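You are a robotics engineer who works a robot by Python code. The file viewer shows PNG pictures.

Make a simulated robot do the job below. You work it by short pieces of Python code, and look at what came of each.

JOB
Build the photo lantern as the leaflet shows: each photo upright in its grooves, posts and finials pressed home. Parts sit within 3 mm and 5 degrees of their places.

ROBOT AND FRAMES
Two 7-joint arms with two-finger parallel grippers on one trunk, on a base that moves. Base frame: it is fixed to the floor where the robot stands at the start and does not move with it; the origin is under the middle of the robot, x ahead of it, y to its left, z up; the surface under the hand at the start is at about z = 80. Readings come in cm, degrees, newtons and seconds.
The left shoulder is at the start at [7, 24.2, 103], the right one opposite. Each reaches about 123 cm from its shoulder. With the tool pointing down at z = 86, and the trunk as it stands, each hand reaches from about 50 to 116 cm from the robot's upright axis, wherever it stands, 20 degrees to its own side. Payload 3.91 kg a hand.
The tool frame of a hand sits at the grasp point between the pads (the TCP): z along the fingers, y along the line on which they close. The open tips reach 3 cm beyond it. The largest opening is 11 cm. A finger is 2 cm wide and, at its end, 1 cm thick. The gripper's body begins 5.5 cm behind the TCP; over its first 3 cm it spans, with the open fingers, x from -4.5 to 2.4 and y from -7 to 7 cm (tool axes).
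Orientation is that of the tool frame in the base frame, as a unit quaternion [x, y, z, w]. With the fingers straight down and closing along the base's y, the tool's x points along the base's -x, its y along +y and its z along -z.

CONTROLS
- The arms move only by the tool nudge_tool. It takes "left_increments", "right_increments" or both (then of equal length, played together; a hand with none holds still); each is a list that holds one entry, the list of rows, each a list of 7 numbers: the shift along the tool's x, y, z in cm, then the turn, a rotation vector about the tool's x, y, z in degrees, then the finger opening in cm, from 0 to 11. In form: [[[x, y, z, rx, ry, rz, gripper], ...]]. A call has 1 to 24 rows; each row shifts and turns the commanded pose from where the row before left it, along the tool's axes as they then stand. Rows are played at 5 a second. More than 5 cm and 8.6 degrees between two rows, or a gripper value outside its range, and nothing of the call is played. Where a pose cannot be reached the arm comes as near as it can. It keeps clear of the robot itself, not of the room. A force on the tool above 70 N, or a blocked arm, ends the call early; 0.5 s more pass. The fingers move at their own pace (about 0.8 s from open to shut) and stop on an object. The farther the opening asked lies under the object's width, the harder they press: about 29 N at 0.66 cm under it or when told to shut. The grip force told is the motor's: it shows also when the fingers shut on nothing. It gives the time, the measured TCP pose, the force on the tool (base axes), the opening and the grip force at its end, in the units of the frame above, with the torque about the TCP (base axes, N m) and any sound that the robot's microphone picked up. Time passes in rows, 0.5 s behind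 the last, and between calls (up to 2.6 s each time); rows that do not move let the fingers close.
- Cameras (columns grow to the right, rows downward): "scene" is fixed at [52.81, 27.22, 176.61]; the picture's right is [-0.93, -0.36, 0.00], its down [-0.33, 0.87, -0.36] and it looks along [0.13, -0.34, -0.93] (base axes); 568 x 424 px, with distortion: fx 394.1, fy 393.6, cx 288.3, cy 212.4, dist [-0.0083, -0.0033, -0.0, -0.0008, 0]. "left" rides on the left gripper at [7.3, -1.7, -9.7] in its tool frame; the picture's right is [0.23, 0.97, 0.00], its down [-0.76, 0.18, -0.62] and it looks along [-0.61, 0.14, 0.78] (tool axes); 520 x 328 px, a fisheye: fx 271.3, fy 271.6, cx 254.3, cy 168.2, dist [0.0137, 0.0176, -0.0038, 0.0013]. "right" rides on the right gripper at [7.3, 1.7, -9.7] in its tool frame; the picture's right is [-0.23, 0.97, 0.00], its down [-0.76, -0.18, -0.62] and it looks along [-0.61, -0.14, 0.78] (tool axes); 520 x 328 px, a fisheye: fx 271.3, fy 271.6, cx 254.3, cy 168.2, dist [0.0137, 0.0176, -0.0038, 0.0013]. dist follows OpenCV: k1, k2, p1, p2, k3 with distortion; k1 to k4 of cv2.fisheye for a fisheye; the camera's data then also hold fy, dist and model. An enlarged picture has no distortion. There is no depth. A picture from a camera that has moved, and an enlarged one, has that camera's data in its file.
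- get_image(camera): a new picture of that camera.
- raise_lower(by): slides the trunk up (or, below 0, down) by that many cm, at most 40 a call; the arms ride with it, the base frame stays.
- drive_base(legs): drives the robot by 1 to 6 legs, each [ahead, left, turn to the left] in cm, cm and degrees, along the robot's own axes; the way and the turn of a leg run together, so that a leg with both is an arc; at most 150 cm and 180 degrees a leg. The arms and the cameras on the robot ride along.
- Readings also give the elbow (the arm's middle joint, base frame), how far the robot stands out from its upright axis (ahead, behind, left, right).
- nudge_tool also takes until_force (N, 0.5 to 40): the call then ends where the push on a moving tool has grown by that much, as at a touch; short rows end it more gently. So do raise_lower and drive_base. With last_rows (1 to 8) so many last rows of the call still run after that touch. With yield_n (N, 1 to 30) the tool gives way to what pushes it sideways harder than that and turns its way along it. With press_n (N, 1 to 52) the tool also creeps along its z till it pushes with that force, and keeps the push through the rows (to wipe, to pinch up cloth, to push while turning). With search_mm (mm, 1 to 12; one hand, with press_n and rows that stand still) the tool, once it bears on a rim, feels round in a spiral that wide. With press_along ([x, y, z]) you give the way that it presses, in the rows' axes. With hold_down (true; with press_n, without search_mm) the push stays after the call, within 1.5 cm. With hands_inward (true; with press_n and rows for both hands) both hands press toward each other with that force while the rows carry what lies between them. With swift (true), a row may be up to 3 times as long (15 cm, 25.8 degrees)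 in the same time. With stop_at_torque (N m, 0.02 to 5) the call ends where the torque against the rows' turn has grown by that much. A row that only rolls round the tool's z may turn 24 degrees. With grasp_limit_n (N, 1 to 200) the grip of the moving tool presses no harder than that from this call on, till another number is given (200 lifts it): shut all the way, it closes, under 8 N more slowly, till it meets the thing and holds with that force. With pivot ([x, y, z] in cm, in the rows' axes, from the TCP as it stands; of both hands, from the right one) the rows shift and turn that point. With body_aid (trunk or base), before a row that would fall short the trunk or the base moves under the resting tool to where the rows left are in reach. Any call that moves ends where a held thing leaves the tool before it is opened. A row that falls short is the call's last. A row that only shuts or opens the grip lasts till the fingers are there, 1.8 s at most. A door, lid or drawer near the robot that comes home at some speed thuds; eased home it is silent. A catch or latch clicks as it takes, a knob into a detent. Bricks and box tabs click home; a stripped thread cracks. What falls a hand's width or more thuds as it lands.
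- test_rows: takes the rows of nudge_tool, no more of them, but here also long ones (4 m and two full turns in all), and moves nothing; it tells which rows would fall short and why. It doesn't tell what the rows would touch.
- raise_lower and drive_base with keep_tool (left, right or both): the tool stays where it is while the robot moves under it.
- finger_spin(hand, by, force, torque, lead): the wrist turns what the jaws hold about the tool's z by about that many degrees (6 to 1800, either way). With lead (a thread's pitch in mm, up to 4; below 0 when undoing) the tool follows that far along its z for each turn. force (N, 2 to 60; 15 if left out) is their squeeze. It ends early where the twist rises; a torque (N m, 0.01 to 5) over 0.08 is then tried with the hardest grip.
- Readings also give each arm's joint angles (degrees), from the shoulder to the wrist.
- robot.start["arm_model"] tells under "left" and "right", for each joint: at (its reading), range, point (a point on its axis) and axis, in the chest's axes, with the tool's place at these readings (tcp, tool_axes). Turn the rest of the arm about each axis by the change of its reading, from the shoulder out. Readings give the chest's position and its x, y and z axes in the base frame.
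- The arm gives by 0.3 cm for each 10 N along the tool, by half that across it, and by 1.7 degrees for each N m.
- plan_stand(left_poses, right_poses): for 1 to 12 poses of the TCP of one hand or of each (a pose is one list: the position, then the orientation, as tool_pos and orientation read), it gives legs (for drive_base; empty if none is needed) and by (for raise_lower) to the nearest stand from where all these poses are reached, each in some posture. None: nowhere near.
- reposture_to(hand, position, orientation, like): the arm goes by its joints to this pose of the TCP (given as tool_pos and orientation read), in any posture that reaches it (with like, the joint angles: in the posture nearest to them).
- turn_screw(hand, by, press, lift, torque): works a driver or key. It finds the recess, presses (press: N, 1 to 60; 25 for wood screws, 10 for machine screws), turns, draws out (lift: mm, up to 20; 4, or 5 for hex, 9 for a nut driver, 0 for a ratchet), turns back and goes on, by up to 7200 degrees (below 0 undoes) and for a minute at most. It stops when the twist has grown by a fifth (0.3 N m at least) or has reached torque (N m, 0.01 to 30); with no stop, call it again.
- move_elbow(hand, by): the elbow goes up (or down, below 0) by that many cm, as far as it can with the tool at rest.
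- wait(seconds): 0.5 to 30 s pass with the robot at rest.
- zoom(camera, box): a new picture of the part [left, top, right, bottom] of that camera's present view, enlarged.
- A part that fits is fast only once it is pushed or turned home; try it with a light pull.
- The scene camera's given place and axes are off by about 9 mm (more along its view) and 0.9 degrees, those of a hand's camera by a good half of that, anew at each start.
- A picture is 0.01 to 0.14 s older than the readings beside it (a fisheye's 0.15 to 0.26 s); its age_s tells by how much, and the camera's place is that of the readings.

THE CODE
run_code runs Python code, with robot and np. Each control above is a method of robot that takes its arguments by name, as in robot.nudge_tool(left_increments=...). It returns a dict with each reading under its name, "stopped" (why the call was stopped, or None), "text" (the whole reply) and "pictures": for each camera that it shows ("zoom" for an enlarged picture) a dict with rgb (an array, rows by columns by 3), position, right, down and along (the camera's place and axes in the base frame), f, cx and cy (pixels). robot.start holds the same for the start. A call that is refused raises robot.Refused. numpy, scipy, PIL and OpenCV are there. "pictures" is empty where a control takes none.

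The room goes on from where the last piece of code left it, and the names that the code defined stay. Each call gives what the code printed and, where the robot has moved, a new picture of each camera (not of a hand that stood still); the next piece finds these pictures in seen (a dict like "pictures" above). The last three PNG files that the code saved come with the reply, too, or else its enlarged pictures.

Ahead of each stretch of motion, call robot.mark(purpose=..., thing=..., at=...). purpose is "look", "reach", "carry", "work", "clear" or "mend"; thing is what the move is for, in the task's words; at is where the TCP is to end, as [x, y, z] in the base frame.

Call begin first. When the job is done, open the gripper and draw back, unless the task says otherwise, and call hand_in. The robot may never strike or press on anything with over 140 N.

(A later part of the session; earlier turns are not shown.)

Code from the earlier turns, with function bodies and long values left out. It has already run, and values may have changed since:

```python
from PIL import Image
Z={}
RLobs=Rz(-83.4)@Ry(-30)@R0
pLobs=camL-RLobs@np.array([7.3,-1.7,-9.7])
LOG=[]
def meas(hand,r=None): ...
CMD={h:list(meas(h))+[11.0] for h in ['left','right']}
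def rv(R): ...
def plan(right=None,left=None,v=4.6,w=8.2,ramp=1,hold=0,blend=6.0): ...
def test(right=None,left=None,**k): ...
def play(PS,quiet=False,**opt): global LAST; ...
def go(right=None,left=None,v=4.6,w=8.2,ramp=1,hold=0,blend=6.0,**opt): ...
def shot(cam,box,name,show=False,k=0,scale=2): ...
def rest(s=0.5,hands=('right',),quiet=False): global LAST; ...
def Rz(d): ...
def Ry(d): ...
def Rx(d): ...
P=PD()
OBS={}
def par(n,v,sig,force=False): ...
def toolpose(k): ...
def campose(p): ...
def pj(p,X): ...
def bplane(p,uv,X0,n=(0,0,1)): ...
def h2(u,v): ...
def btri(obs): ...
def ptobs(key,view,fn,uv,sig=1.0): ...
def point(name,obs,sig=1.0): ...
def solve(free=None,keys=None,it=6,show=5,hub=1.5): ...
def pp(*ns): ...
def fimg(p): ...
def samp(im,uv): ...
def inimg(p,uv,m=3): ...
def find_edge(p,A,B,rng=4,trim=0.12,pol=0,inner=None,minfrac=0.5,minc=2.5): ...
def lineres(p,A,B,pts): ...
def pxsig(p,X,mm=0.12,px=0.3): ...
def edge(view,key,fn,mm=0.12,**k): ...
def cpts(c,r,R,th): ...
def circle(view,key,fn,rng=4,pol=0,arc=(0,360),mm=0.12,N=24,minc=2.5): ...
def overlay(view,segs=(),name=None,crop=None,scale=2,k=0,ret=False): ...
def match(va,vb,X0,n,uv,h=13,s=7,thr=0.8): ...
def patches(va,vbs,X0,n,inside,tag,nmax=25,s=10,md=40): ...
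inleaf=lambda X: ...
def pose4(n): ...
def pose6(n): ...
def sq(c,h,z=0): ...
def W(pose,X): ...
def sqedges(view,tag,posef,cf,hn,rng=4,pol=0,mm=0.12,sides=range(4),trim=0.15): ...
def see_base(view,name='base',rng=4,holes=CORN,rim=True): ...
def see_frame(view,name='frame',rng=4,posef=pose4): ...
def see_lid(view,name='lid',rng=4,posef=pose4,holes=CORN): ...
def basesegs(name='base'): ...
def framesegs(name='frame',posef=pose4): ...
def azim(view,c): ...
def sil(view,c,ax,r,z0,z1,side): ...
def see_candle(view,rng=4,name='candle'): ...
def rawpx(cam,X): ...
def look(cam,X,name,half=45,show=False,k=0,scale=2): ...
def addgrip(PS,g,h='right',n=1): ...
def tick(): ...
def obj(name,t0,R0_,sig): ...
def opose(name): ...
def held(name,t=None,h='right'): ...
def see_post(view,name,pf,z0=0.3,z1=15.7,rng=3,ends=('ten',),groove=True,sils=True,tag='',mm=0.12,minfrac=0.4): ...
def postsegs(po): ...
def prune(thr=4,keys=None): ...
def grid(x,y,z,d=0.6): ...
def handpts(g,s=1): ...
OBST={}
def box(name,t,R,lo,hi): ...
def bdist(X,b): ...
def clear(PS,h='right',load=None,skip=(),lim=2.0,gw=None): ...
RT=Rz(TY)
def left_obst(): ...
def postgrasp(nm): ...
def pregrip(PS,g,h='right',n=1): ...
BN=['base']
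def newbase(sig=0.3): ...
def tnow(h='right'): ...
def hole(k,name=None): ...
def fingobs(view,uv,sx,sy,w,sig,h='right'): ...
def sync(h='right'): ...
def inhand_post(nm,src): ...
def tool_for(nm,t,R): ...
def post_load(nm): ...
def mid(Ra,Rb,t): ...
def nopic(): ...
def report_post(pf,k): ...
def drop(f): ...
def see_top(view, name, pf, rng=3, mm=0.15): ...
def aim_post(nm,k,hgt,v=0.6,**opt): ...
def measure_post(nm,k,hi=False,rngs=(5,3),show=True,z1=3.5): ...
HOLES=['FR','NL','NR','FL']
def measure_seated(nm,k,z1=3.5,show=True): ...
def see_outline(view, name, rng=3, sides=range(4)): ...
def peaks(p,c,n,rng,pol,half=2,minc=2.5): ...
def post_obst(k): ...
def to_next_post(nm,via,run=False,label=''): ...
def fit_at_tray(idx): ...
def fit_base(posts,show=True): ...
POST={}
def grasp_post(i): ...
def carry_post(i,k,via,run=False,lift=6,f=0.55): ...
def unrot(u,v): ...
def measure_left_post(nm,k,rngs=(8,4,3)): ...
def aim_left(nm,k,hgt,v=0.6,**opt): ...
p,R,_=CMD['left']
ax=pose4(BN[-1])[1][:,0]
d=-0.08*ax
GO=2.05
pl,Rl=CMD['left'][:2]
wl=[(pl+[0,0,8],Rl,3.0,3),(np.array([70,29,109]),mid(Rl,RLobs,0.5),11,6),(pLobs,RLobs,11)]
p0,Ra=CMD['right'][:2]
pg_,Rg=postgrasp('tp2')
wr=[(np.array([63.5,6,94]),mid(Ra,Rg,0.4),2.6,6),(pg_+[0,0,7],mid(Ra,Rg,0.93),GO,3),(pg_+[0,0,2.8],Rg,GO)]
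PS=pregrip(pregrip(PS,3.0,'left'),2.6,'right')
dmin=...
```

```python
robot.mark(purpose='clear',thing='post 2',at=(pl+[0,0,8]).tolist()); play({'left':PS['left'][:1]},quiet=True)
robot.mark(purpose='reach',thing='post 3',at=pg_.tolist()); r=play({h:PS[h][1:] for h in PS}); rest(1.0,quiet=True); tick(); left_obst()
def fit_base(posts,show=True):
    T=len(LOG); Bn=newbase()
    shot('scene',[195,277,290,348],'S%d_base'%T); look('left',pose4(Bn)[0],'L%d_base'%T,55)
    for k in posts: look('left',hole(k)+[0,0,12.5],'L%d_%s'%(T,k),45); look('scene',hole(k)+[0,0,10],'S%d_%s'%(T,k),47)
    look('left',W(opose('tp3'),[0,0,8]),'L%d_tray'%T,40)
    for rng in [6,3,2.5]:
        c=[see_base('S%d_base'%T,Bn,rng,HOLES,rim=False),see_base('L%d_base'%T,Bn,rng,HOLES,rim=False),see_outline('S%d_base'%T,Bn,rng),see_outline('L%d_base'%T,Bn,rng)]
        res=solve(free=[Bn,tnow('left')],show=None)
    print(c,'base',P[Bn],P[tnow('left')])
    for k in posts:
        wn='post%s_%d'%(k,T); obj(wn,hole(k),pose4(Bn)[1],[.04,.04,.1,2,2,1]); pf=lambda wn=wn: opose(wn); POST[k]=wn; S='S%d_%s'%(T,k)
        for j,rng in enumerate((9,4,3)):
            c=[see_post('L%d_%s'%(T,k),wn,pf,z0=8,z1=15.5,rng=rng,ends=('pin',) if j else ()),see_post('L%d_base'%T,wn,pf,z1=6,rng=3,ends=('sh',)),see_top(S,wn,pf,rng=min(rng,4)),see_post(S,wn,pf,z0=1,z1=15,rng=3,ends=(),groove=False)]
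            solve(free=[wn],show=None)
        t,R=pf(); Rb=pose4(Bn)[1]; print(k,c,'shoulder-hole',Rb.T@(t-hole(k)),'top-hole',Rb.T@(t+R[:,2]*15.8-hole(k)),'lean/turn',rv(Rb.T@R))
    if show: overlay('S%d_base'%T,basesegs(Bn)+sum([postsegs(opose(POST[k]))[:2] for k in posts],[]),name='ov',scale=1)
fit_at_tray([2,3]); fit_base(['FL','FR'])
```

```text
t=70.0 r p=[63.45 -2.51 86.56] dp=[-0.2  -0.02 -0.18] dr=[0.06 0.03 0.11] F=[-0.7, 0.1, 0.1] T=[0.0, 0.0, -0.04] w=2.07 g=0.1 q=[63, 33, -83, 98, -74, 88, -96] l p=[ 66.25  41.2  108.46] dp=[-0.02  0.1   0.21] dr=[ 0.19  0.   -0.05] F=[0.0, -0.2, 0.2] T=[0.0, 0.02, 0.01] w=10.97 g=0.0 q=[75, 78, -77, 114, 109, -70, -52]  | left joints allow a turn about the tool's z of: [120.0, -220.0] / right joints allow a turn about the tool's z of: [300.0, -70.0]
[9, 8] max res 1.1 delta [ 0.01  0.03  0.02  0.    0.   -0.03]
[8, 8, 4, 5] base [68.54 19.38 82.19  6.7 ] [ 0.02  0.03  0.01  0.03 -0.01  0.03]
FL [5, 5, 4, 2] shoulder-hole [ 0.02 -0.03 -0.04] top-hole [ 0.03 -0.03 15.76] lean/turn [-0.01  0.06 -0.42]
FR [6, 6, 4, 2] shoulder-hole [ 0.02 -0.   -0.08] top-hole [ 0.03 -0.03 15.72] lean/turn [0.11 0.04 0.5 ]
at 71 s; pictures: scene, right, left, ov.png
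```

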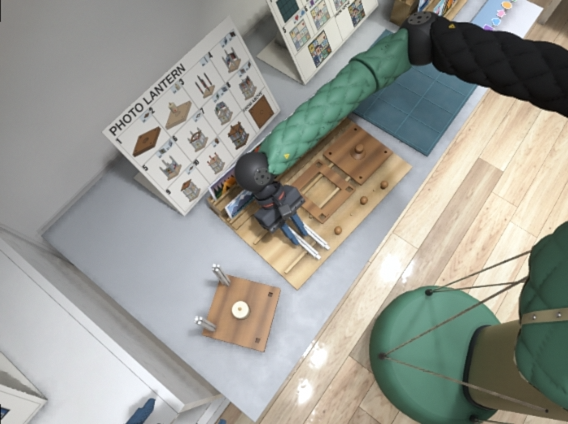

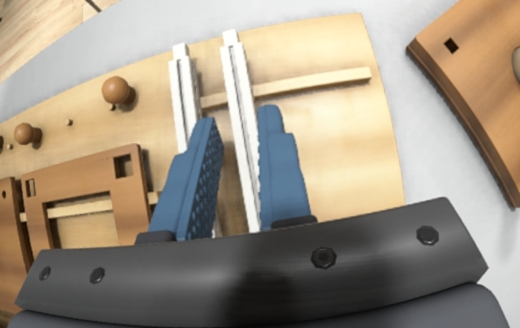

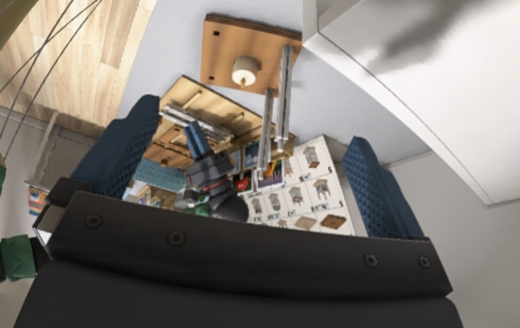

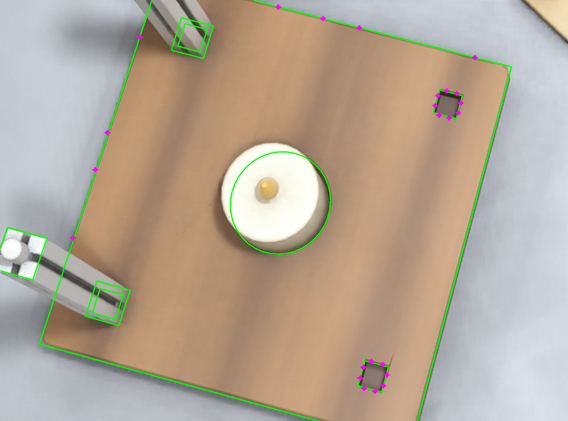

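```python
def lower_on_post(i,others):
    nm='tp%d'%i; pg_,Rg=postgrasp(nm); sync()
    r=play(plan(right=[(pg_+Rg[:,1]*(0.04 if others else 0),Rg,GO)],v=0.5,hold=1),until_force=4); rest(quiet=True); tick(); fit_at_tray([i]+others)
    T,R=toolpose(tnow()); t,Rp=opose(nm); t_=R.T@(t-T); z=R.T@Rp[:,2]; s=-t_[0]/z[0]
    print('post axis at x=0: s=%.2f'%s,t_+s*z,'dir',z)
lower_on_post(2,[3]); nopic()
```

```text
t=72.8 r p=[63.7  -2.53 83.96] dp=[ 0.04 -0.08  0.02] dr=[0.06 0.03 0.11] F=[-0.4, -0.2, 0.1] T=[-0.05, 0.02, 0.0] w=2.07 g=0.1 q=[62, 32, -84, 96, -75, 87, -98]  | right joints allow a turn about the tool's z of: [300.0, -70.0]
[9, 11] max res 1.0 delta [ 0.04  0.06  0.04 -0.01  0.02 -0.02]
post axis at x=0: s=6.31 [ 0.   -0.06  1.94] dir [-0.77 -0.   -0.64]
at 73 s; pictures: scene, right
```

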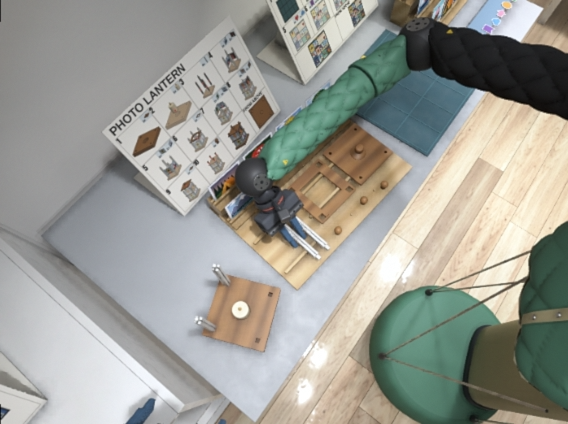

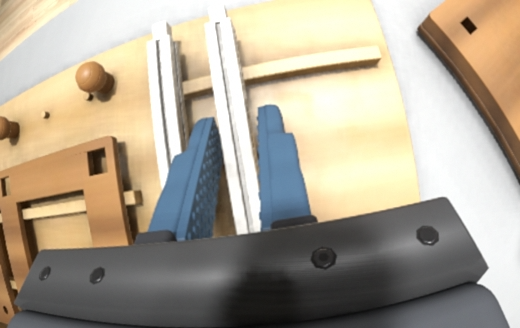

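```python
def close_on_post(i):
    nm='tp%d'%i; p,R,_=CMD['right']
    r=play({'right':[(p,R,0.0)]}); rest(quiet=True); tick(); OBST.pop(nm,None)
    inhand_post('h%d'%i,nm); T=len(LOG); look('right',W(opose(nm),[0,0,2]),'R%d_post'%T,70)
    for rng in [6,3]:
        c=see_post('R%d_post'%T,'h%d'%i,held('h%d'%i),z1=4.5,rng=rng,ends=('ten','sh')); solve(free=['h%d'%i],show=None)
    print(c,'in hand',P['h%d'%i]); drop(lambda k:k[0]=='R%d_post'%T)
close_on_post(2); carry_post(2,'NL',[59.5,10,96]); nopic()
```

```text
t=73.9 r p=[63.63 -2.54 83.96] dp=[-0.03 -0.09  0.02] dr=[0.02 0.04 0.  ] F=[-0.5, -0.8, -0.2] T=[-0.02, 0.01, -0.02] w=1.29 g=28.8 q=[62, 32, -84, 96, -75, 87, -98]  | right joints allow a turn about the tool's z of: [300.0, -70.0]
9 in hand [-0.01  0.03 -0.01 -0.04 -0.04  0.05]
18 rows; near: [(('finger', 'tp3'), (0.5, 0)), (('finger', 'tray'), (0.6, 0)), (('load', 'base'), (0.69, 17)), (('load', 'fin3'), (1.13, 0)), (('finger', 'table'), (1.45, 0)), (('load', 'tray'), (1.45, 0)), (('load', 'tp3'), (1.96, 0))]
15 rows: every row is in reach
at 74 s; pictures: scene, right
```

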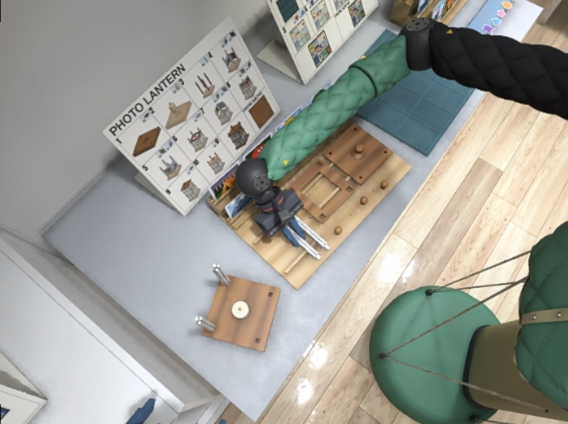

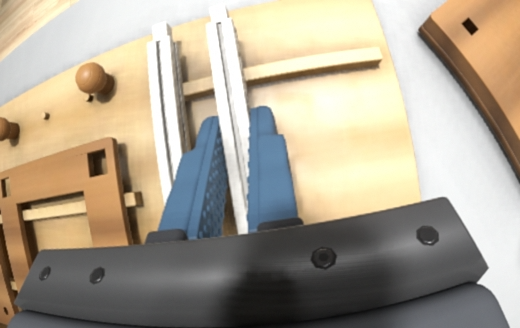

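```python
robot.mark(purpose='carry',thing='post 3',at=(hole('NL')+[-1.2,0,7.5]).tolist())
sync(); p0,Ra=CMD['right'][:2]
r=go(right=[(p0+[0,0,3],Ra,0.0)],v=2,hold=0); rest(); tick()
def check_inhand(nm):
    T=len(LOG); hp=held(nm); t,R=hp(); t_,R_=opose(nm); n2=nm+'_%d'%T; obj(n2,t_,R_,[.2,.05,.2,.3,3,.3]); hp=held(n2)
    look('right',t+R[:,2]*2,'R%d_post'%T,70); look('left',t+R[:,2]*8,'L%d_post'%T,50)
    for rng in [10,5,3]:
        c=[see_post('R%d_post'%T,n2,hp,z1=4.5,rng=rng,ends=('ten','sh')),see_post('L%d_post'%T,n2,hp,z0=10,z1=15.5,rng=rng/2+1,ends=(),groove=False)]; solve(free=[n2],show=None)
    print(c,'change in hand',P[n2]); drop(lambda k:k[1].startswith(n2))
    Image.fromarray(np.hstack([overlay('R%d_post'%T,postsegs(hp()),scale=1,ret=True),overlay('L%d_post'%T,postsegs(hp()),k=2,scale=1,ret=True)])).save('ov.png')
check_inhand('h2')
```

```text
t=75.4 r p=[63.62 -2.58 86.97] dp=[-0.02 -0.04  0.01] dr=[0. 0. 0.] F=[0.2, 0.3, -0.1] T=[0.0, -0.02, 0.01] w=1.29 g=28.9 q=[63, 33, -83, 98, -73, 89, -96]  | right joints allow a turn about the tool's z of: [300.0, -70.0]
t=75.9 r p=[63.61 -2.57 86.96] dp=[-0.03 -0.03  0.  ] dr=[0. 0. 0.] F=[-0.2, 0.0, -0.1] T=[-0.03, 0.01, -0.02] w=1.29 g=29.1 q=[63, 33, -83, 98, -73, 89, -96]  
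[9, 2] change in hand [-0.   -0.01  0.06 -0.07  0.29 -0.01]
at 76 s; pictures: scene, right, ov.png
```

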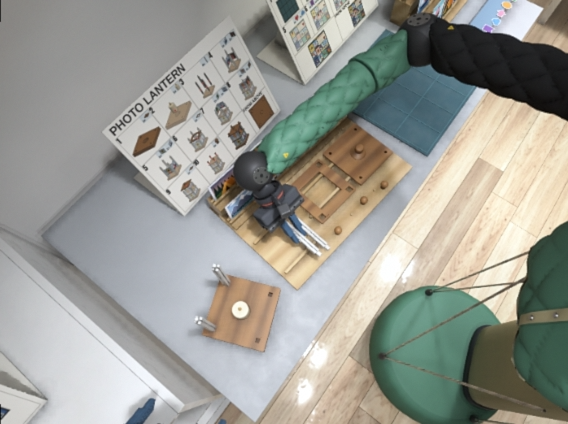

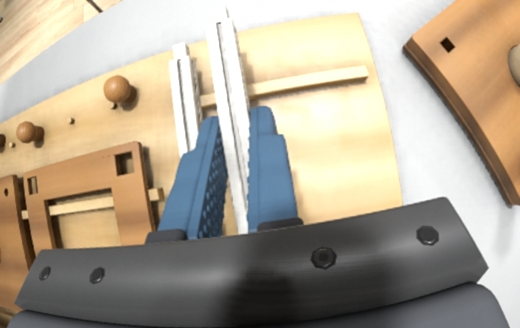

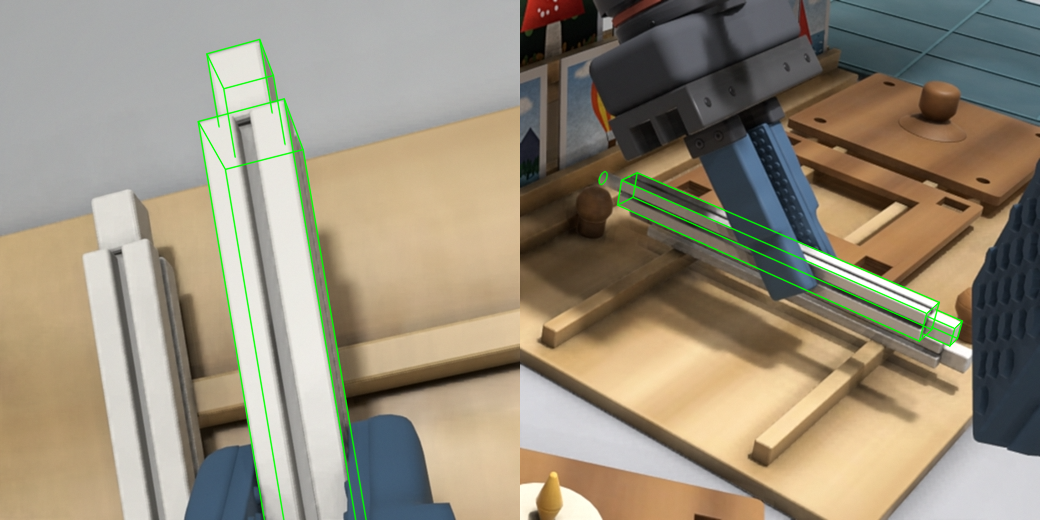

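```python
def measure_post(nm,k,hi=False,rngs=(5,3),show=True,z1=3.8):
    tick(); T=len(LOG); hp=held(nm); Bn=BN[-1]; t,R=hp()
    look('right',t-R[:,2]*0.3,'R%d_post'%T,60); look('left',t,'L%d_lo'%T,30); look('left',pose4(Bn)[0],'L%d_base'%T,55)
    for kk in ('FL','FR'): look('right',hole(kk)+[0,0,3],'R%d_%s'%(T,kk),50)
    if hi: look('left',t+R[:,2]*13,'L%d_hi'%T,40); look('scene',t+R[:,2]*16,'S%d_top'%T,47)
    for j,rng in enumerate(rngs):
        c=[see_base('L%d_base'%T,Bn,rng/2+1,[h for h in HOLES if h!=k],rim=False),see_outline('L%d_base'%T,Bn,3),see_base('R%d_post'%T,Bn,rng*1.5,[k],False),see_base('L%d_lo'%T,Bn,rng,[k],False),
           see_post('R%d_post'%T,nm,hp,z1=4.5,rng=rng,ends=('ten','sh')),see_post('L%d_lo'%T,nm,hp,z1=z1,rng=rng,ends=('ten','sh'))]
        for kk in ('FL','FR'):
            pf=lambda kk=kk:(hole(kk,Bn),pose4(Bn)[1])
            if kk[1]!=k[1]: c.append(see_post('R%d_%s'%(T,kk),'fix'+kk,pf,z1=6,rng=rng,ends=('sh',)))
            else: c.append(0)
        if hi: c+=[see_post('L%d_hi'%T,nm,hp,z0=9.5,z1=15.5,rng=[11,4,3][j],ends=('pin',) if j else ()),see_top('S%d_top'%T,nm,hp,3) if j else 0]
        res=solve(free=[nm,tnow(),tnow('left')],show=None)
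    print(c,P[nm],'worst',sorted([(round(float(abs(v).max()),1),kk) for kk,v in res.items() if Z[kk[0]]['t']==T])[-3:]); report_post(hp,k)
    ims=[]
    for v,hw,X in (('R%d_post'%T,110,t-R[:,2]*0.7),('L%d_lo'%T,110,t-R[:,2]*0.7))+((('L%d_hi'%T,110,t+R[:,2]*15.5),) if hi else ()):
        u=np.clip(pj(Z[v],X),hw,520-hw).astype(int)
        ims.append(overlay(v,postsegs(hp())+basesegs(Bn),crop=(u[0]-hw,u[1]-hw,u[0]+hw,u[1]+hw),k=2,ret=True))
    Image.fromarray(np.hstack(ims)).save('ov.png')
carry_post(2,'NL',[59.5,10,96],True,lift=3.5); measure_post('h2','NL',hi=True,rngs=(7,4,3))
```

```text
t=79.4 r p=[61.17 23.87 91.75] dp=[ 0.07 -0.09  0.17] dr=[-0.12  0.17 -0.08] F=[0.6, 0.6, 0.4] T=[0.0, 0.0, -0.02] w=1.29 g=28.7 q=[83, 3, -111, 112, -153, 91, -67]  | right joints allow a turn about the tool's z of: [250.0, -140.0]
[1, 4, 1, 4, 9, 8, 0, 6, 6, 4] [-0.01  0.01 -0.01  0.35 -0.1   0.29] worst [(2.0, ('L47_hi', 'h2s1-1')), (2.0, ('L47_lo', 'h2g11-1')), (3.8, ('R47_post', 'h2s11'))]
tip-hole (base axes of plate) [ 0.17 -0.01  0.93] lean/turn [-0.02  0.19 -0.57]
at 80 s; pictures: scene, right, ov.png
```

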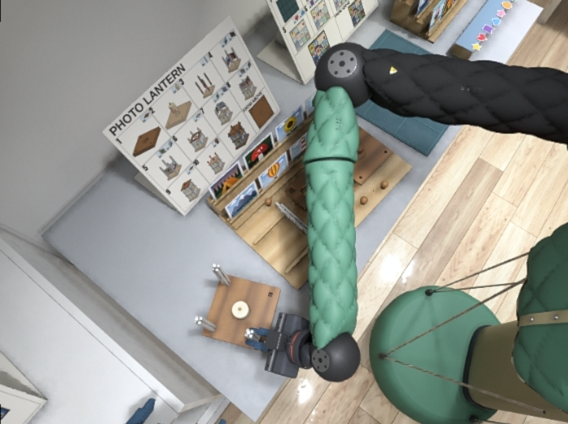

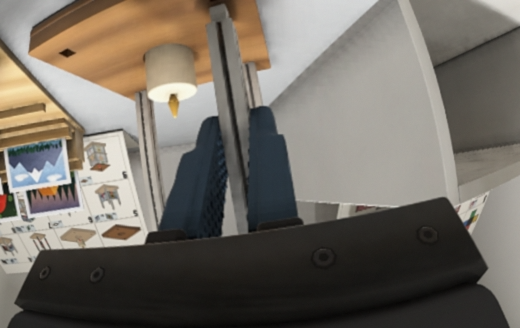

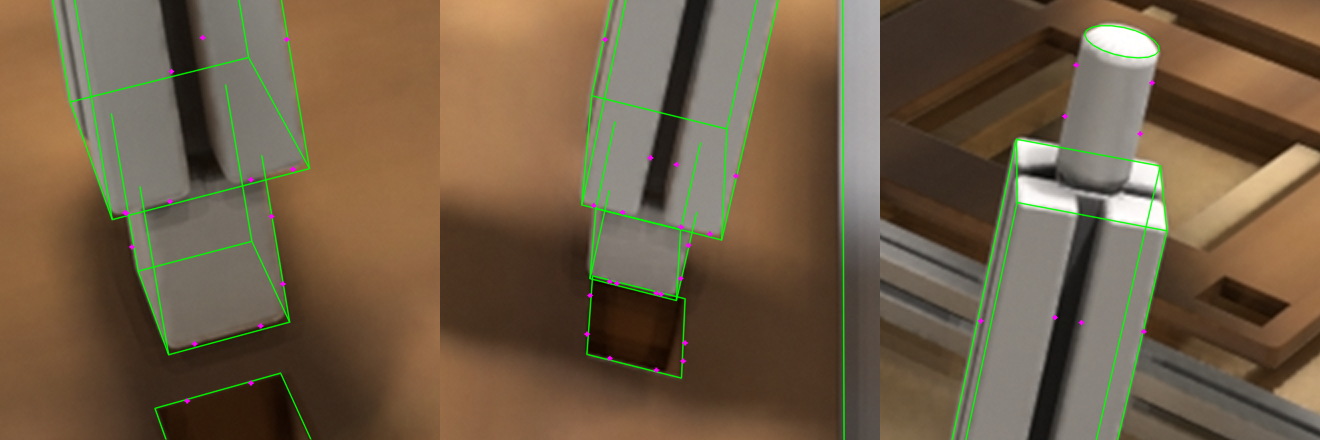

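```python
r=aim_post('h2','NL',0.3); rest(quiet=True); measure_post('h2','NL')
```

```text
t=81.5 r p=[60.94 24.13 91.18] dp=[-0.17  0.17 -0.  ] dr=[ 0.12 -0.29 -0.02] F=[-0.4, 0.3, 0.3] T=[0.01, -0.01, -0.01] w=1.29 g=29.3 q=[82, 3, -112, 111, -154, 90, -67]  | right joints allow a turn about the tool's z of: [250.0, -140.0]
[1, 4, 2, 2, 9, 8, 0, 6] [-0.01  0.   -0.01  0.55 -0.1   0.46] worst [(3.4, ('R49_post', 'h2s11')), (3.7, ('L49_lo', 'base4NL0')), (5.4, ('L49_base', 'base4NR3'))]
tip-hole (base axes of plate) [-0.    0.15  0.21] lean/turn [ 0.02 -0.31 -0.14]
at 82 s; pictures: scene, right, ov.png
```

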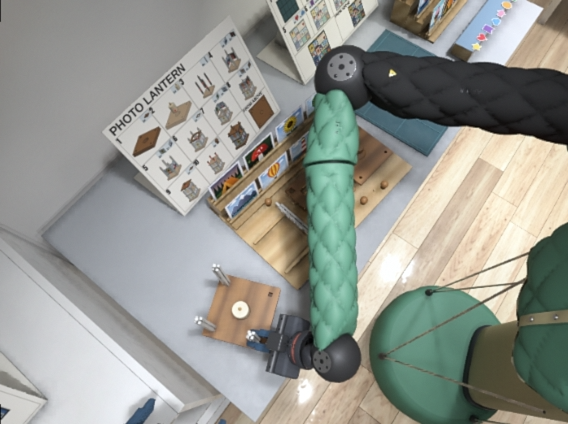

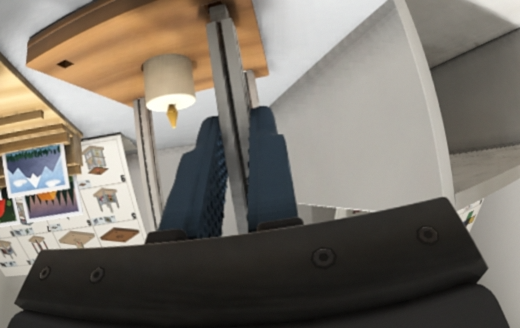

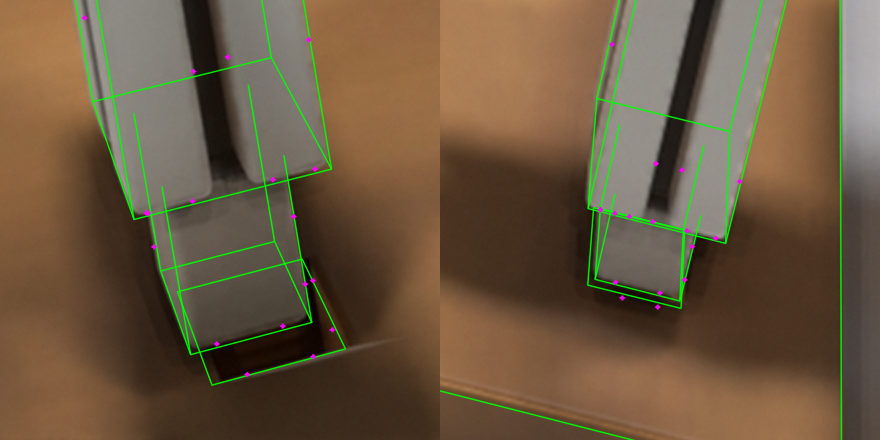

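```python
def insert_post(nm,k,gain=0.85,label=''):
    t,Rp=held(nm)(); off=t-Rp[:,2]*1.2-hole(k); sync(); p,R,_=CMD['right']; d=-gain*off*[1,1,0]
    robot.mark(purpose='work',thing=label,at=(p+d-[0,0,off[2]+1.2]).tolist())
    PS={'right':[(p+d+[0,0,-0.02],R,0.0),(p+d+[0,0,-0.06],R,0.0)]+[(p+d+[0,0,-z],R,0.0) for z in np.arange(0.2,off[2]+1.62,0.15)]}
    r=play(PS,until_force=6); rest(); tick(); report_post(held(nm),k)
    look('right',hole(k)+[0,0,1],'a',40); look('left',hole(k),'b',20)
    Image.fromarray(np.hstack([np.rot90(Z[kk]['rgb'],2) for kk in 'ab'])).save('ov.png')
insert_post('h2','NL',label='post 3')
```

```text
t=85.2 r p=[61.2  23.92 89.78] dp=[ 0.14 -0.05  0.4 ] dr=[-0.05  0.11 -0.2 ] F=[-0.5, 0.5, -1.6] T=[0.01, 0.03, -0.01] w=1.29 g=28.9 q=[82, 3, -112, 111, -155, 90, -66] 
STOPPED: stopped in row 13 (right hand): the force on the tool changed by as much as was asked; the commanded pose now lies on the row's line, as far along as the tool got | right joints allow a turn about the tool's z of: [250.0, -140.0] / heard: snap / stopped in row 13 (right hand): the force on the tool changed by as much as was asked; the commanded pose now lies on the row's line, as far along as the tool got
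t=85.7 r p=[61.2  23.92 89.78] dp=[0. 0. 0.] dr=[-0.05 -0.11 -0.16] F=[-0.2, -0.4, -2.1] T=[-0.02, 0.06, -0.01] w=1.29 g=29.3 q=[82, 3, -112, 111, -155, 90, -66]  
tip-hole (base axes of plate) [ 0.13 -0.07 -1.1 ] lean/turn [-0.07 -0.3  -0.49]
at 86 s; pictures: scene, right, ov.png
```

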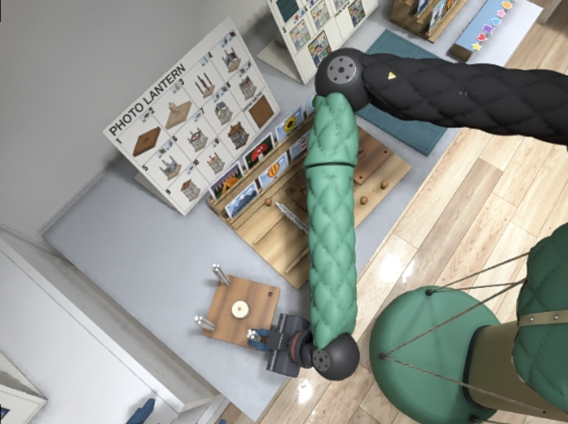

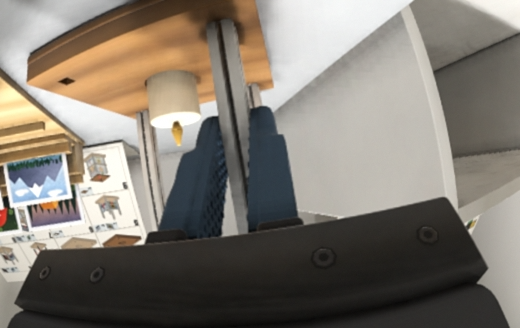

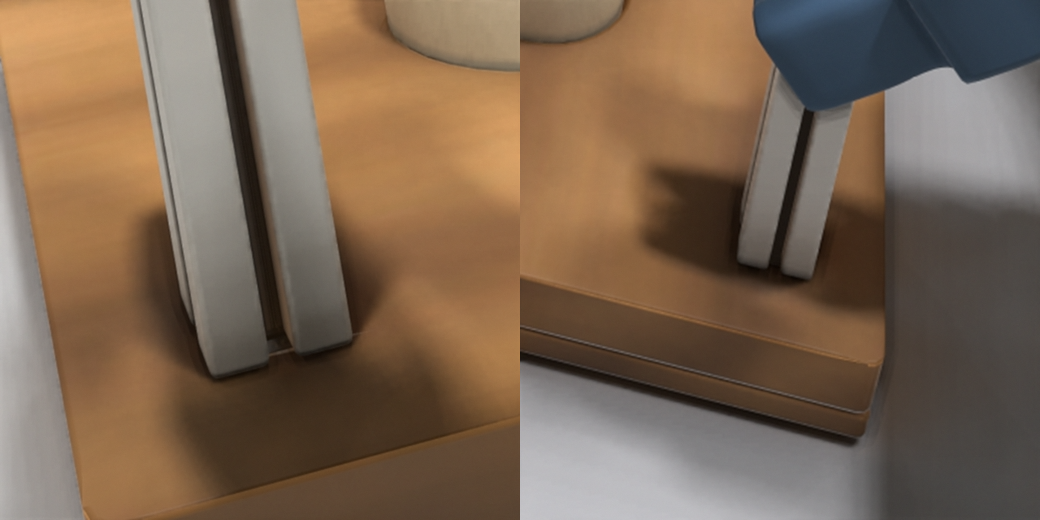

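```python
HOLES.remove('NL'); post_obst('NL'); GO=2.3
to_next_post('tp3',[57.5,10,95]); nopic()
```

```text
18 rows; near: [(('finger', 'postNL'), (0.41, 2)), (('finger', 'tp3'), (0.54, 17)), (('body', 'postNL'), (1.91, 0))]
14 rows: every row is in reach
at 86 s; pictures: scene
```

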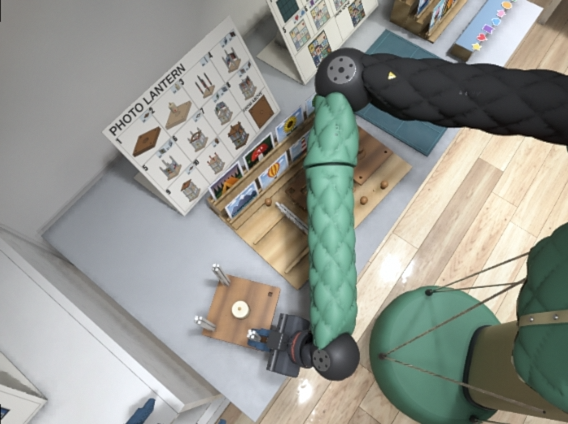

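```python
to_next_post('tp3',[56.5,11,95],True,'post 4'); fit_at_tray([3]); fit_base(['NL'],show=False); lower_on_post(3,[]); nopic()
```

```text
t=89.7 r p=[62.22 -5.71 86.4 ] dp=[-0.14 -0.07 -0.14] dr=[0.16 0.12 0.33] F=[-0.5, -0.2, -0.1] T=[0.0, 0.04, 0.01] w=2.34 g=0.0 q=[67, 37, -89, 100, -71, 85, -98]  | right joints allow a turn about the tool's z of: [300.0, -70.0]
[9] max res 0.9 delta [ 0.03 -0.03 -0.04 -0.02 -0.01  0.05]
[4, 3, 4, 5] base [68.62 19.33 82.19  6.5 ] [ 0.02  0.03  0.02  0.03 -0.04  0.  ]
NL [6, 6, 4, 2] shoulder-hole [-0.05 -0.01  0.04] top-hole [-0.03 -0.04 15.84] lean/turn [0.1  0.07 0.38]
t=91.9 r p=[62.5  -5.54 83.99] dp=[0.14 0.1  0.05] dr=[ 0.2  -0.36  0.03] F=[0.0, -0.2, 0.6] T=[-0.01, -0.04, 0.01] w=2.34 g=0.1 q=[66, 36, -90, 99, -72, 83, -99]  | right joints allow a turn about the tool's z of: [300.0, -70.0]
[9] max res 0.9 delta [ 0.02 -0.08 -0.04 -0.02 -0.02  0.03]
post axis at x=0: s=6.44 [ 0.   -0.1   1.87] dir [-0.77  0.   -0.64]
at 92 s; pictures: scene, right
```

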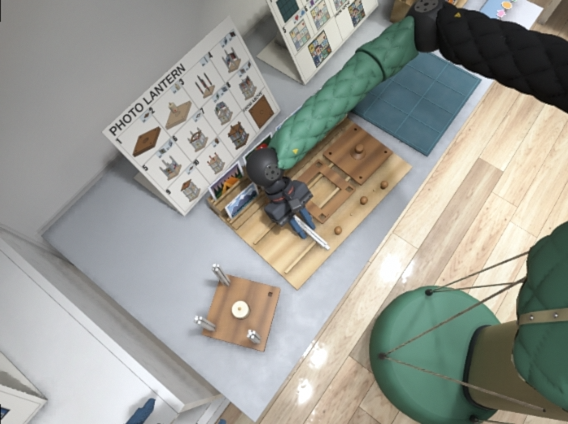

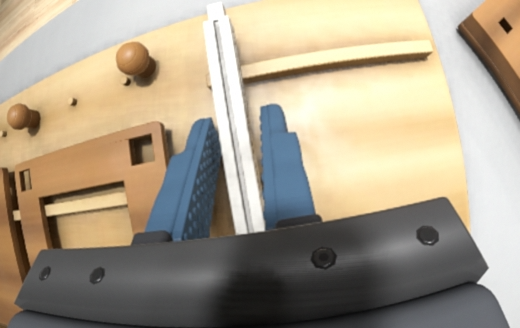

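```python
close_on_post(3); 
for k in ['FL','FR','NL']: post_obst(k)
carry_post(3,'NR',[60,3,95.5]); nopic()
```

```text
t=93.1 r p=[62.47 -5.57 84.04] dp=[0.11 0.07 0.1 ] dr=[ 0.16 -0.36 -0.07] F=[-0.4, 0.0, 0.2] T=[0.02, -0.07, -0.04] w=1.34 g=28.8 q=[66, 36, -90, 99, -72, 83, -99]  | right joints allow a turn about the tool's z of: [300.0, -70.0]
5 in hand [ 0.04 -0.   -0.05  0.03 -0.14 -0.06]
17 rows; near: [(('load', 'base'), (0.69, 16)), (('finger', 'tray'), (0.7, 0)), (('load', 'fin3'), (0.82, 0)), (('load', 'tray'), (1.53, 0)), (('finger', 'table'), (1.55, 0))]
14 rows: every row is in reach
at 94 s; pictures: scene, right
```

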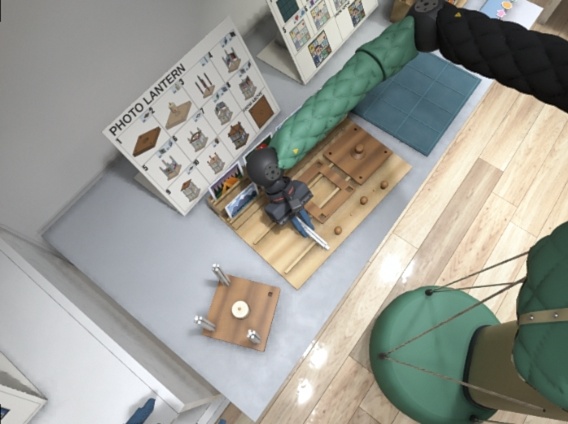

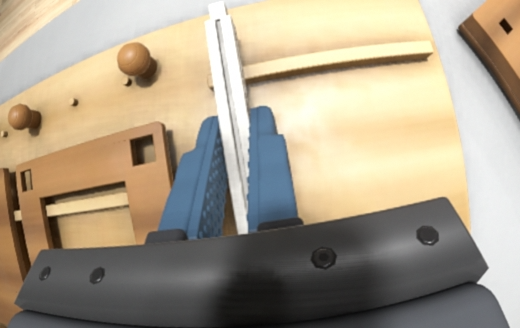

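```python
nm='h3'; sync(); p0,Ra=CMD['right'][:2]; Rb=pose4(BN[-1])[1]; ph,Rh=tool_for(nm,hole('NR')+[0,0,1.2+0.45]-0.15*Rb[:,0],Rb)
wp=[(p0+[0,0,6],Ra,0.0,3),(np.array([60,3,95.5]),mid(Ra,Rh,0.55),0.0,6),(ph+[0,0,4.5],Rh,0.0,2.5),(ph,Rh,0.0)]
robot.mark(purpose='carry',thing='post 4',at=(ph-[0,0,1.65]).tolist()); go(right=wp,ramp=3,hold=2); rest(1.0,quiet=True)
measure_post('h3','NR',hi=True,rngs=(7,4,3))
```

```text
t=97.3 r p=[62.19 13.29 91.28] dp=[-0.07  0.15 -0.13] dr=[-0.53  0.36  0.14] F=[-0.1, 0.6, 0.4] T=[0.0, 0.0, -0.03] w=1.34 g=29.7 q=[81, 15, -111, 120, -159, 90, -71]  | right joints allow a turn about the tool's z of: [250.0, -150.0]
[0, 4, 2, 2, 8, 6, 5, 0, 6, 4] [ 0.12  0.   -0.03 -0.26 -0.23 -0.14] worst [(1.4, ('L60_lo', 'h3s1-1')), (1.5, ('R60_post', 'base5NR0')), (1.7, ('R60_post', 'h3g0-1-1'))]
tip-hole (base axes of plate) [-0.18  0.05  0.21] lean/turn [-0.32  0.46  0.18]
at 98 s; pictures: scene, right, ov.png
```

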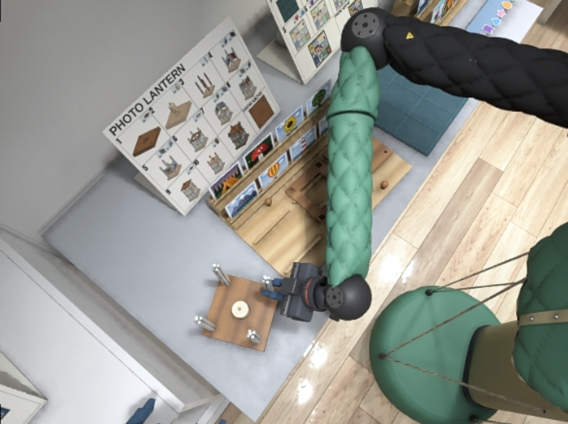

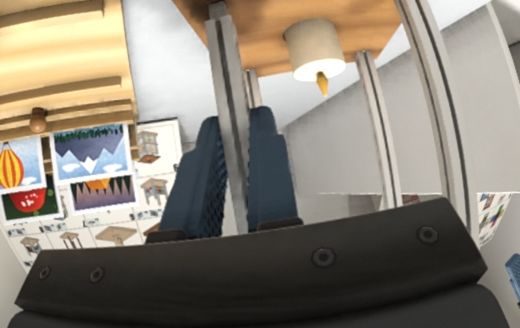

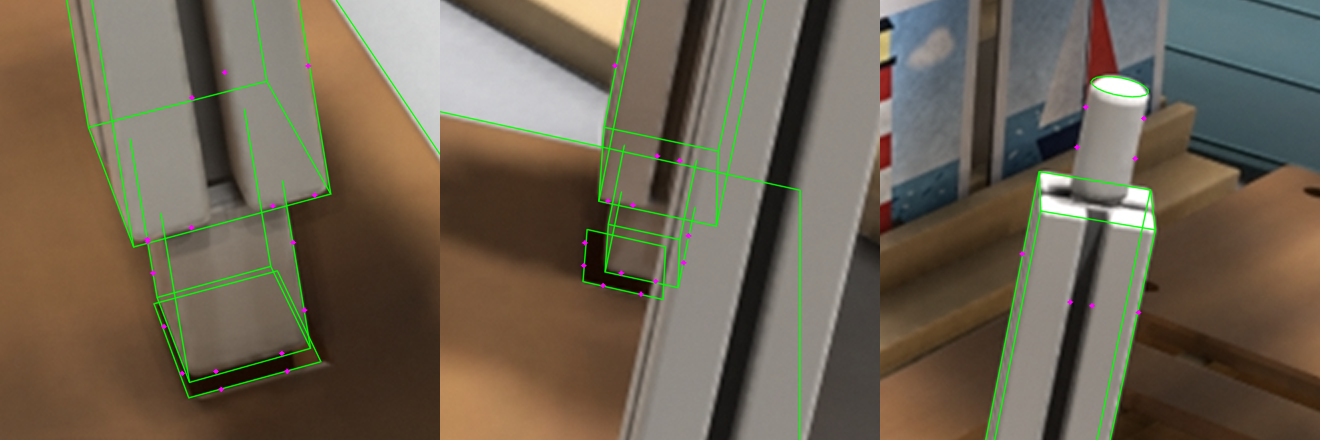

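```python
insert_post('h3','NR',gain=0.85,label='post 4')
```

```text
t=101.8 r p=[62.49 13.26 89.78] dp=[-0.01  0.03  0.23] dr=[ 0.45 -0.36  0.07] F=[-0.4, 1.7, 1.6] T=[-0.03, -0.04, 0.04] w=1.34 g=28.8 q=[80, 15, -112, 119, -160, 89, -70] 
STOPPED: stopped in row 13 (right hand): the force on the tool changed by as much as was asked; the commanded pose now lies on the row's line, as far along as the tool got | right joints allow a turn about the tool's z of: [250.0, -140.0] / heard: snap / stopped in row 13 (right hand): the force on the tool changed by as much as was asked; the commanded pose now lies on the row's line, as far along as the tool got
t=102.3 r p=[62.49 13.26 89.78] dp=[0. 0. 0.] dr=[0. 0. 0.] F=[-1.7, 0.3, 0.9] T=[-0.02, -0.06, 0.02] w=1.34 g=29.1 q=[80, 15, -112, 119, -160, 89, -70]  
tip-hole (base axes of plate) [ 0.03  0.1  -1.25] lean/turn [0.08 0.04 0.25]
at 102 s; pictures: scene, right, ov.png
```

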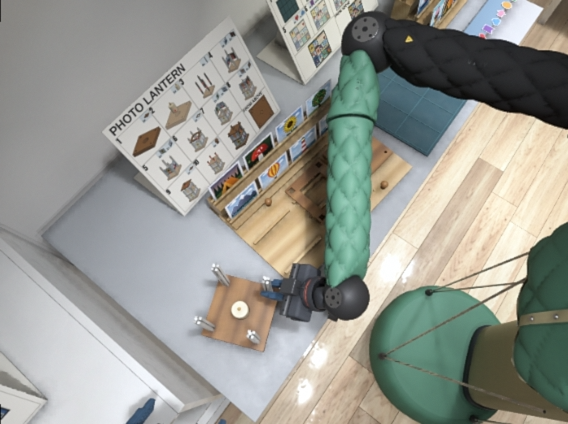

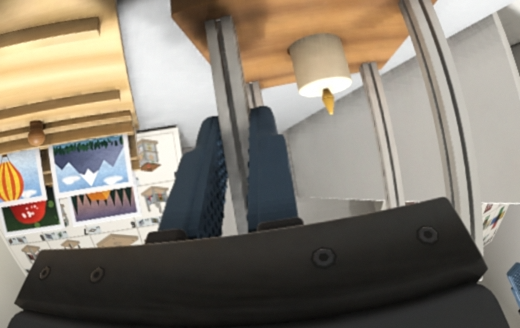

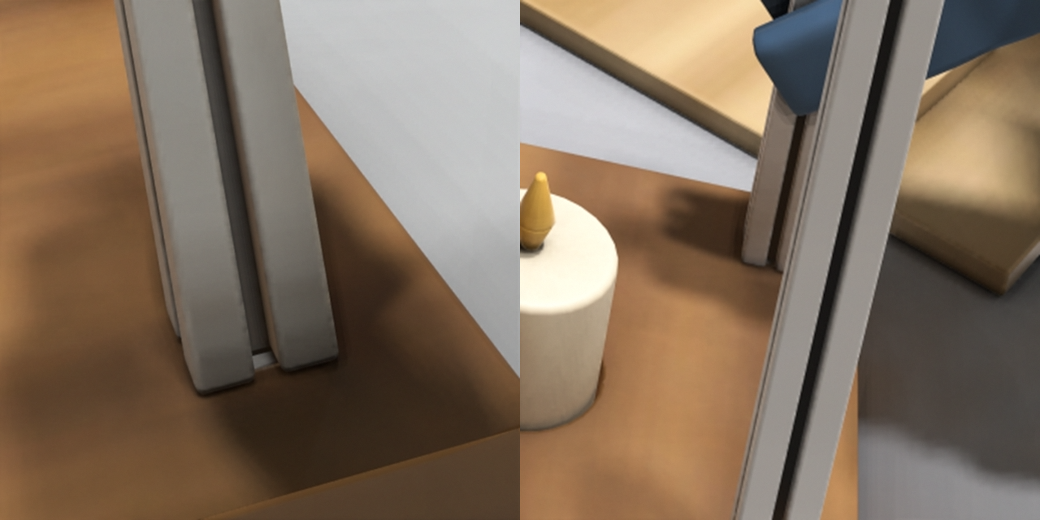

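```python
HOLES.remove('NR'); post_obst('NR')
par('phw',5.05,.1); par('pht',0.07,.03); par('phh',7.6,.3)
PH=['mountain','balloon','lighthouse','boat','tent','mushroom','sunflower','tree']
def photosegs(po):
    a,h=P['phw'][0],P['phh'][0]; return [W(po,[[-a,0,0],[a,0,0],[a,0,-h],[-a,0,-h],[-a,0,0]])]
def see_photo(view,name,pf,which='tlr',zr=(-0.2,-4.0),rng=3,mm=0.15,xr=(-0.97,0.97),tag='',minfrac=0.4):
    # local x along the width, y the normal, z up, origin at the top edge's middle; outlines only
    t,R=pf(); c=(campose(Z[view])[0]-t)@R; n=0; sy=np.sign(c[1]); a,h=P['phw'][0],P['phh'][0]; mid_=W(pf(),[0,0,-h/2])
    for w in which:
        if w in 'tb':
            zz=0 if w=='t' else 1; seen_edge=(c[2]>0) if w=='t' else (c[2]<-h); y=-sy if seen_edge else sy
            fn=lambda y=y,zz=zz: tuple(W(pf(),[[x*P['phw'][0],y*P['pht'][0],-zz*P['phh'][0]] for x in xr]))
        else:
            sx=1 if w=='l' else -1; y=-sy if sx*c[0]>a else sy
            fn=lambda y=y,sx=sx: tuple(W(pf(),[[sx*P['phw'][0],y*P['pht'][0],z] for z in zr]))
        n+=edge(view,name+tag+w,fn,rng=rng,trim=0.03,mm=mm,inner=mid_,minfrac=minfrac,pol=0)
    return n
cor={'mountain':('zph1',(402,632),(680,378),0),'balloon':('zph1',(713,347),(974,108),0),'lighthouse':('zph2',(351,686),(597,461),0),'boat':('zph2',(624,434),(856,222),0),
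     'tent':('zph1',(242,446),(531,192),1),'mushroom':None,'sunflower':('zph2',(214,497),(471,275),1),'tree':('zph2',(499,245),(739,34),1)}
zt=[(P['m_mo1'][2]+P['m_mo2'][2])/2,(P['m_te1'][2]+P['m_te2'][2])/2]; print(zt)
for nme in PH:
    if cor[nme]: v,a,b,row=cor[nme]; A=bplane(Z[v],h2(*a),zt[row]); B_=bplane(Z[v],h2(*b),zt[row])
    else: A=bplane(Z['zph1'],h2(566,158),zt[1]); B_=bplane(Z['zph2'],h2(185,529),zt[1])
    d=A-B_; yaw=np.degrees(np.arctan2(d[1],d[0])); print(nme,(A+B_)/2,round(np.linalg.norm(d),2),round(yaw,1))
    obj(nme,(A+B_)/2,Rz(yaw)@Rx(7),[.3,.3,.3,4,4,1])
T=len(LOG); tnow()
look('right',opose('mountain')[0]-[0,0,1],'R_mo',55); look('right',opose('mushroom')[0]-[0,0,3],'R_mu',50)
VW={'mountain':['zph1','Lph','L1_ph','R_mo'],'balloon':['zph1','Lph','L1_ph'],'lighthouse':['zph2','L1_ph'],'boat':['zph2','L1_ph','R1_ph'],'tent':['zph1','Lph','L1_ph'],'mushroom':['zph1','zph2','Lph','L1_ph','R_mu'],'sunflower':['zph2','L1_ph'],'tree':['zph2','L1_ph']}
for nme in PH: OBS[('level',nme)]=lambda nme=nme: np.array([opose(nme)[1][2,0]/0.002])
for rng in [7,4,2.5]:
    c=[[see_photo(v,nme,lambda nme=nme:opose(nme),rng=rng) for v in VW[nme]] for nme in PH]
    solve(free=PH+['phw',tnow()],show=3)
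print(c); pp('phw')
for nme in PH:
    t,R=opose(nme); print(nme,t,'yaw %.1f lean %.1f'%(np.degrees(np.arctan2(R[1,0],R[0,0])),np.degrees(np.arcsin(R[2,1]))))
S=sum([photosegs(opose(n)) for n in PH],[])
Image.fromarray(np.hstack([overlay('L1_ph',S,k=2,scale=1,ret=True),overlay('R_mo',S,k=2,scale=1,ret=True)])).save('ov.png')
```

```text
[np.float64(89.13683525656049), np.float64(93.15070752630483)]
mountain [79.29 -5.77 89.14] 10.12 67.6
balloon [ 74.98 -16.3   89.14] 10.12 67.7
lighthouse [ 70.67 -26.89  89.14] 10.16 67.7
boat [ 66.4  -37.43  89.14] 10.16 67.7
tent [83.91 -7.62 93.15] 10.09 67.6
mushroom [ 79.6  -18.2   93.15] 10.11 67.3
sunflower [ 75.33 -28.75  93.15] 10.11 67.1
tree [ 71.06 -39.32  93.15] 10.13 67.6
fit: 73 obs, rms 2.26 worst [(('zph2', 'mushroomt'), 18.1), (('L1_ph', 'sunflowert'), 2.3), (('R_mo', 'mountainl'), 1.8)]
fit: 74 obs, rms 0.75 worst [(('L1_ph', 'sunflowert'), 2.4), (('R_mo', 'mountainl'), 1.9), (('zph2', 'treet'), 1.7)]
fit: 74 obs, rms 0.76 worst [(('L1_ph', 'sunflowert'), 2.4), (('Lph', 'mushroomt'), 1.9), (('R_mo', 'mountainl'), 1.8)]
[[3, 3, 3, 3], [3, 2, 3], [3, 3], [3, 2, 2], [3, 3, 3], [2, 2, 2, 3, 3], [3, 3], [3, 3]]
  phw [5.052] +- [0.0]
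mountain [79.28 -5.72 89.16] yaw 68.0 lean 8.5
balloon [ 74.97 -16.27  89.17] yaw 68.1 lean 8.5
lighthouse [ 70.66 -26.79  89.17] yaw 68.1 lean 8.5
boat [ 66.35 -37.38  89.19] yaw 68.3 lean 8.0
tent [83.91 -7.63 93.16] yaw 68.2 lean 8.2
mushroom [ 79.59 -18.15  93.19] yaw 68.1 lean 8.3
sunflower [ 75.27 -28.65  93.22] yaw 68.2 lean 8.3
tree [ 70.96 -39.14  93.25] yaw 68.3 lean 8.2
at 102 s; pictures: ov.png
```

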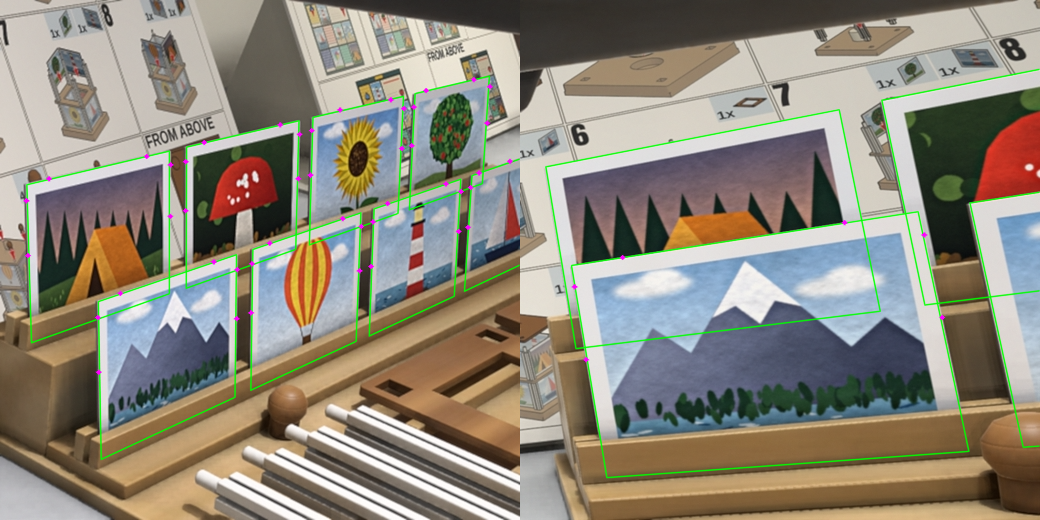

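```python
OBST.pop('rack1',0); OBST.pop('rack2',0)
def photo_obst(n): box(n,*opose(n),[-5.05,-.08,-7.6],[5.05,.08,0])
for n in PH: photo_obst(n)
t,R=opose('mountain'); box('rail1',[t[0],t[1],0],RT,[-3.6,-38,80],[0.2,6,83.4]); t,R=opose('tent'); box('rail2',[t[0],t[1],0],RT,[-3.4,-38,80],[1.4,6,87.4])
FLIP=np.diag([1.,-1,-1]); OV=1.7; GX=0.9; GP=2.0
def photograsp(n,ov=None):
    t,R=opose(n); return t+R@np.array([GX,0,3-(ov or OV)]),R@FLIP
sync(); p0,Ra=CMD['right'][:2]; pg_,Rg=photograsp('mountain')
wp=[(p0-Ra[:,2]*5,Ra,2.6,2),(np.array([62,1,99]),mid(Ra,Rg,0.3),2.6,6),(pg_-Rg[:,2]*8.5,mid(Ra,Rg,0.95),GP,3),(pg_-Rg[:,2]*3.3,Rg,GP)]
PS=pregrip(plan(right=wp,ramp=2,hold=2),2.6); clear(PS,lim=2.5); test(right=wp); nopic()
```

```text
22 rows; near: [(('finger', 'postNR'), (0.46, 2)), (('finger', 'tent'), (1.77, 19)), (('finger', 'mountain'), (1.8, 19)), (('body', 'postNR'), (1.87, 0))]
18 rows: every row is in reach
at 102 s; pictures: scene
```

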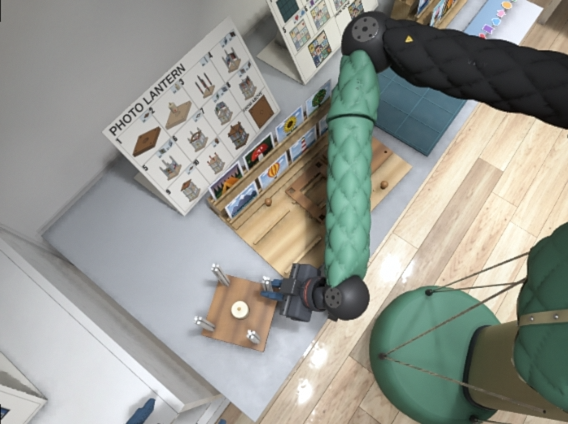

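```python
robot.mark(purpose='clear',thing='post 4',at=(p0-Ra[:,2]*5).tolist()); play({'right':PS['right'][:1]},quiet=True)
robot.mark(purpose='reach',thing='mountain photo',at=pg_.tolist()); play({'right':PS['right'][1:]}); rest(1.0,quiet=True); tick()
fit_base(['FL','FR','NL','NR'],show=False); T=len(LOG)
look('right',opose('mountain')[0]+opose('mountain')[1][:,0]*2.5,'R%d_ph'%T,70,True)
look('scene',pose4(BN[-1])[0]+[0,0,9],'a',60,True,scale=1)
```

```text
t=107.6 r p=[80.04 -5.34 93.78] dp=[-0.2  -0.19  0.07] dr=[-0.31 -0.06 -0.14] F=[-0.4, -0.4, 0.9] T=[0.01, 0.02, -0.01] w=2.04 g=0.0 q=[67, 29, -72, 91, -102, 97, -9]  | right joints allow a turn about the tool's z of: [190.0, -160.0]
[0, 0, 4, 5] base [68.71 19.42 82.19  6.77] [ 0.03  0.02  0.01  0.04 -0.04  0.01]
FL [5, 5, 4, 2] shoulder-hole [ 0.01 -0.03 -0.01] top-hole [-0.01 -0.02 15.79] lean/turn [-0.06 -0.09 -0.11]
FR [6, 6, 4, 2] shoulder-hole [ 0.02 -0.01 -0.09] top-hole [-0.   -0.03 15.71] lean/turn [ 0.07 -0.09  0.62]
NL [6, 6, 4, 2] shoulder-hole [-0.06 -0.01  0.02] top-hole [-0.04 -0.04 15.82] lean/turn [ 0.12  0.06 -0.39]
NR [6, 5, 4, 2] shoulder-hole [-0.01  0.03 -0.08] top-hole [-0.02 -0.03 15.72] lean/turn [ 0.22 -0.04  0.55]
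at 109 s; pictures: scene, right, R65_ph.png, a.png
```

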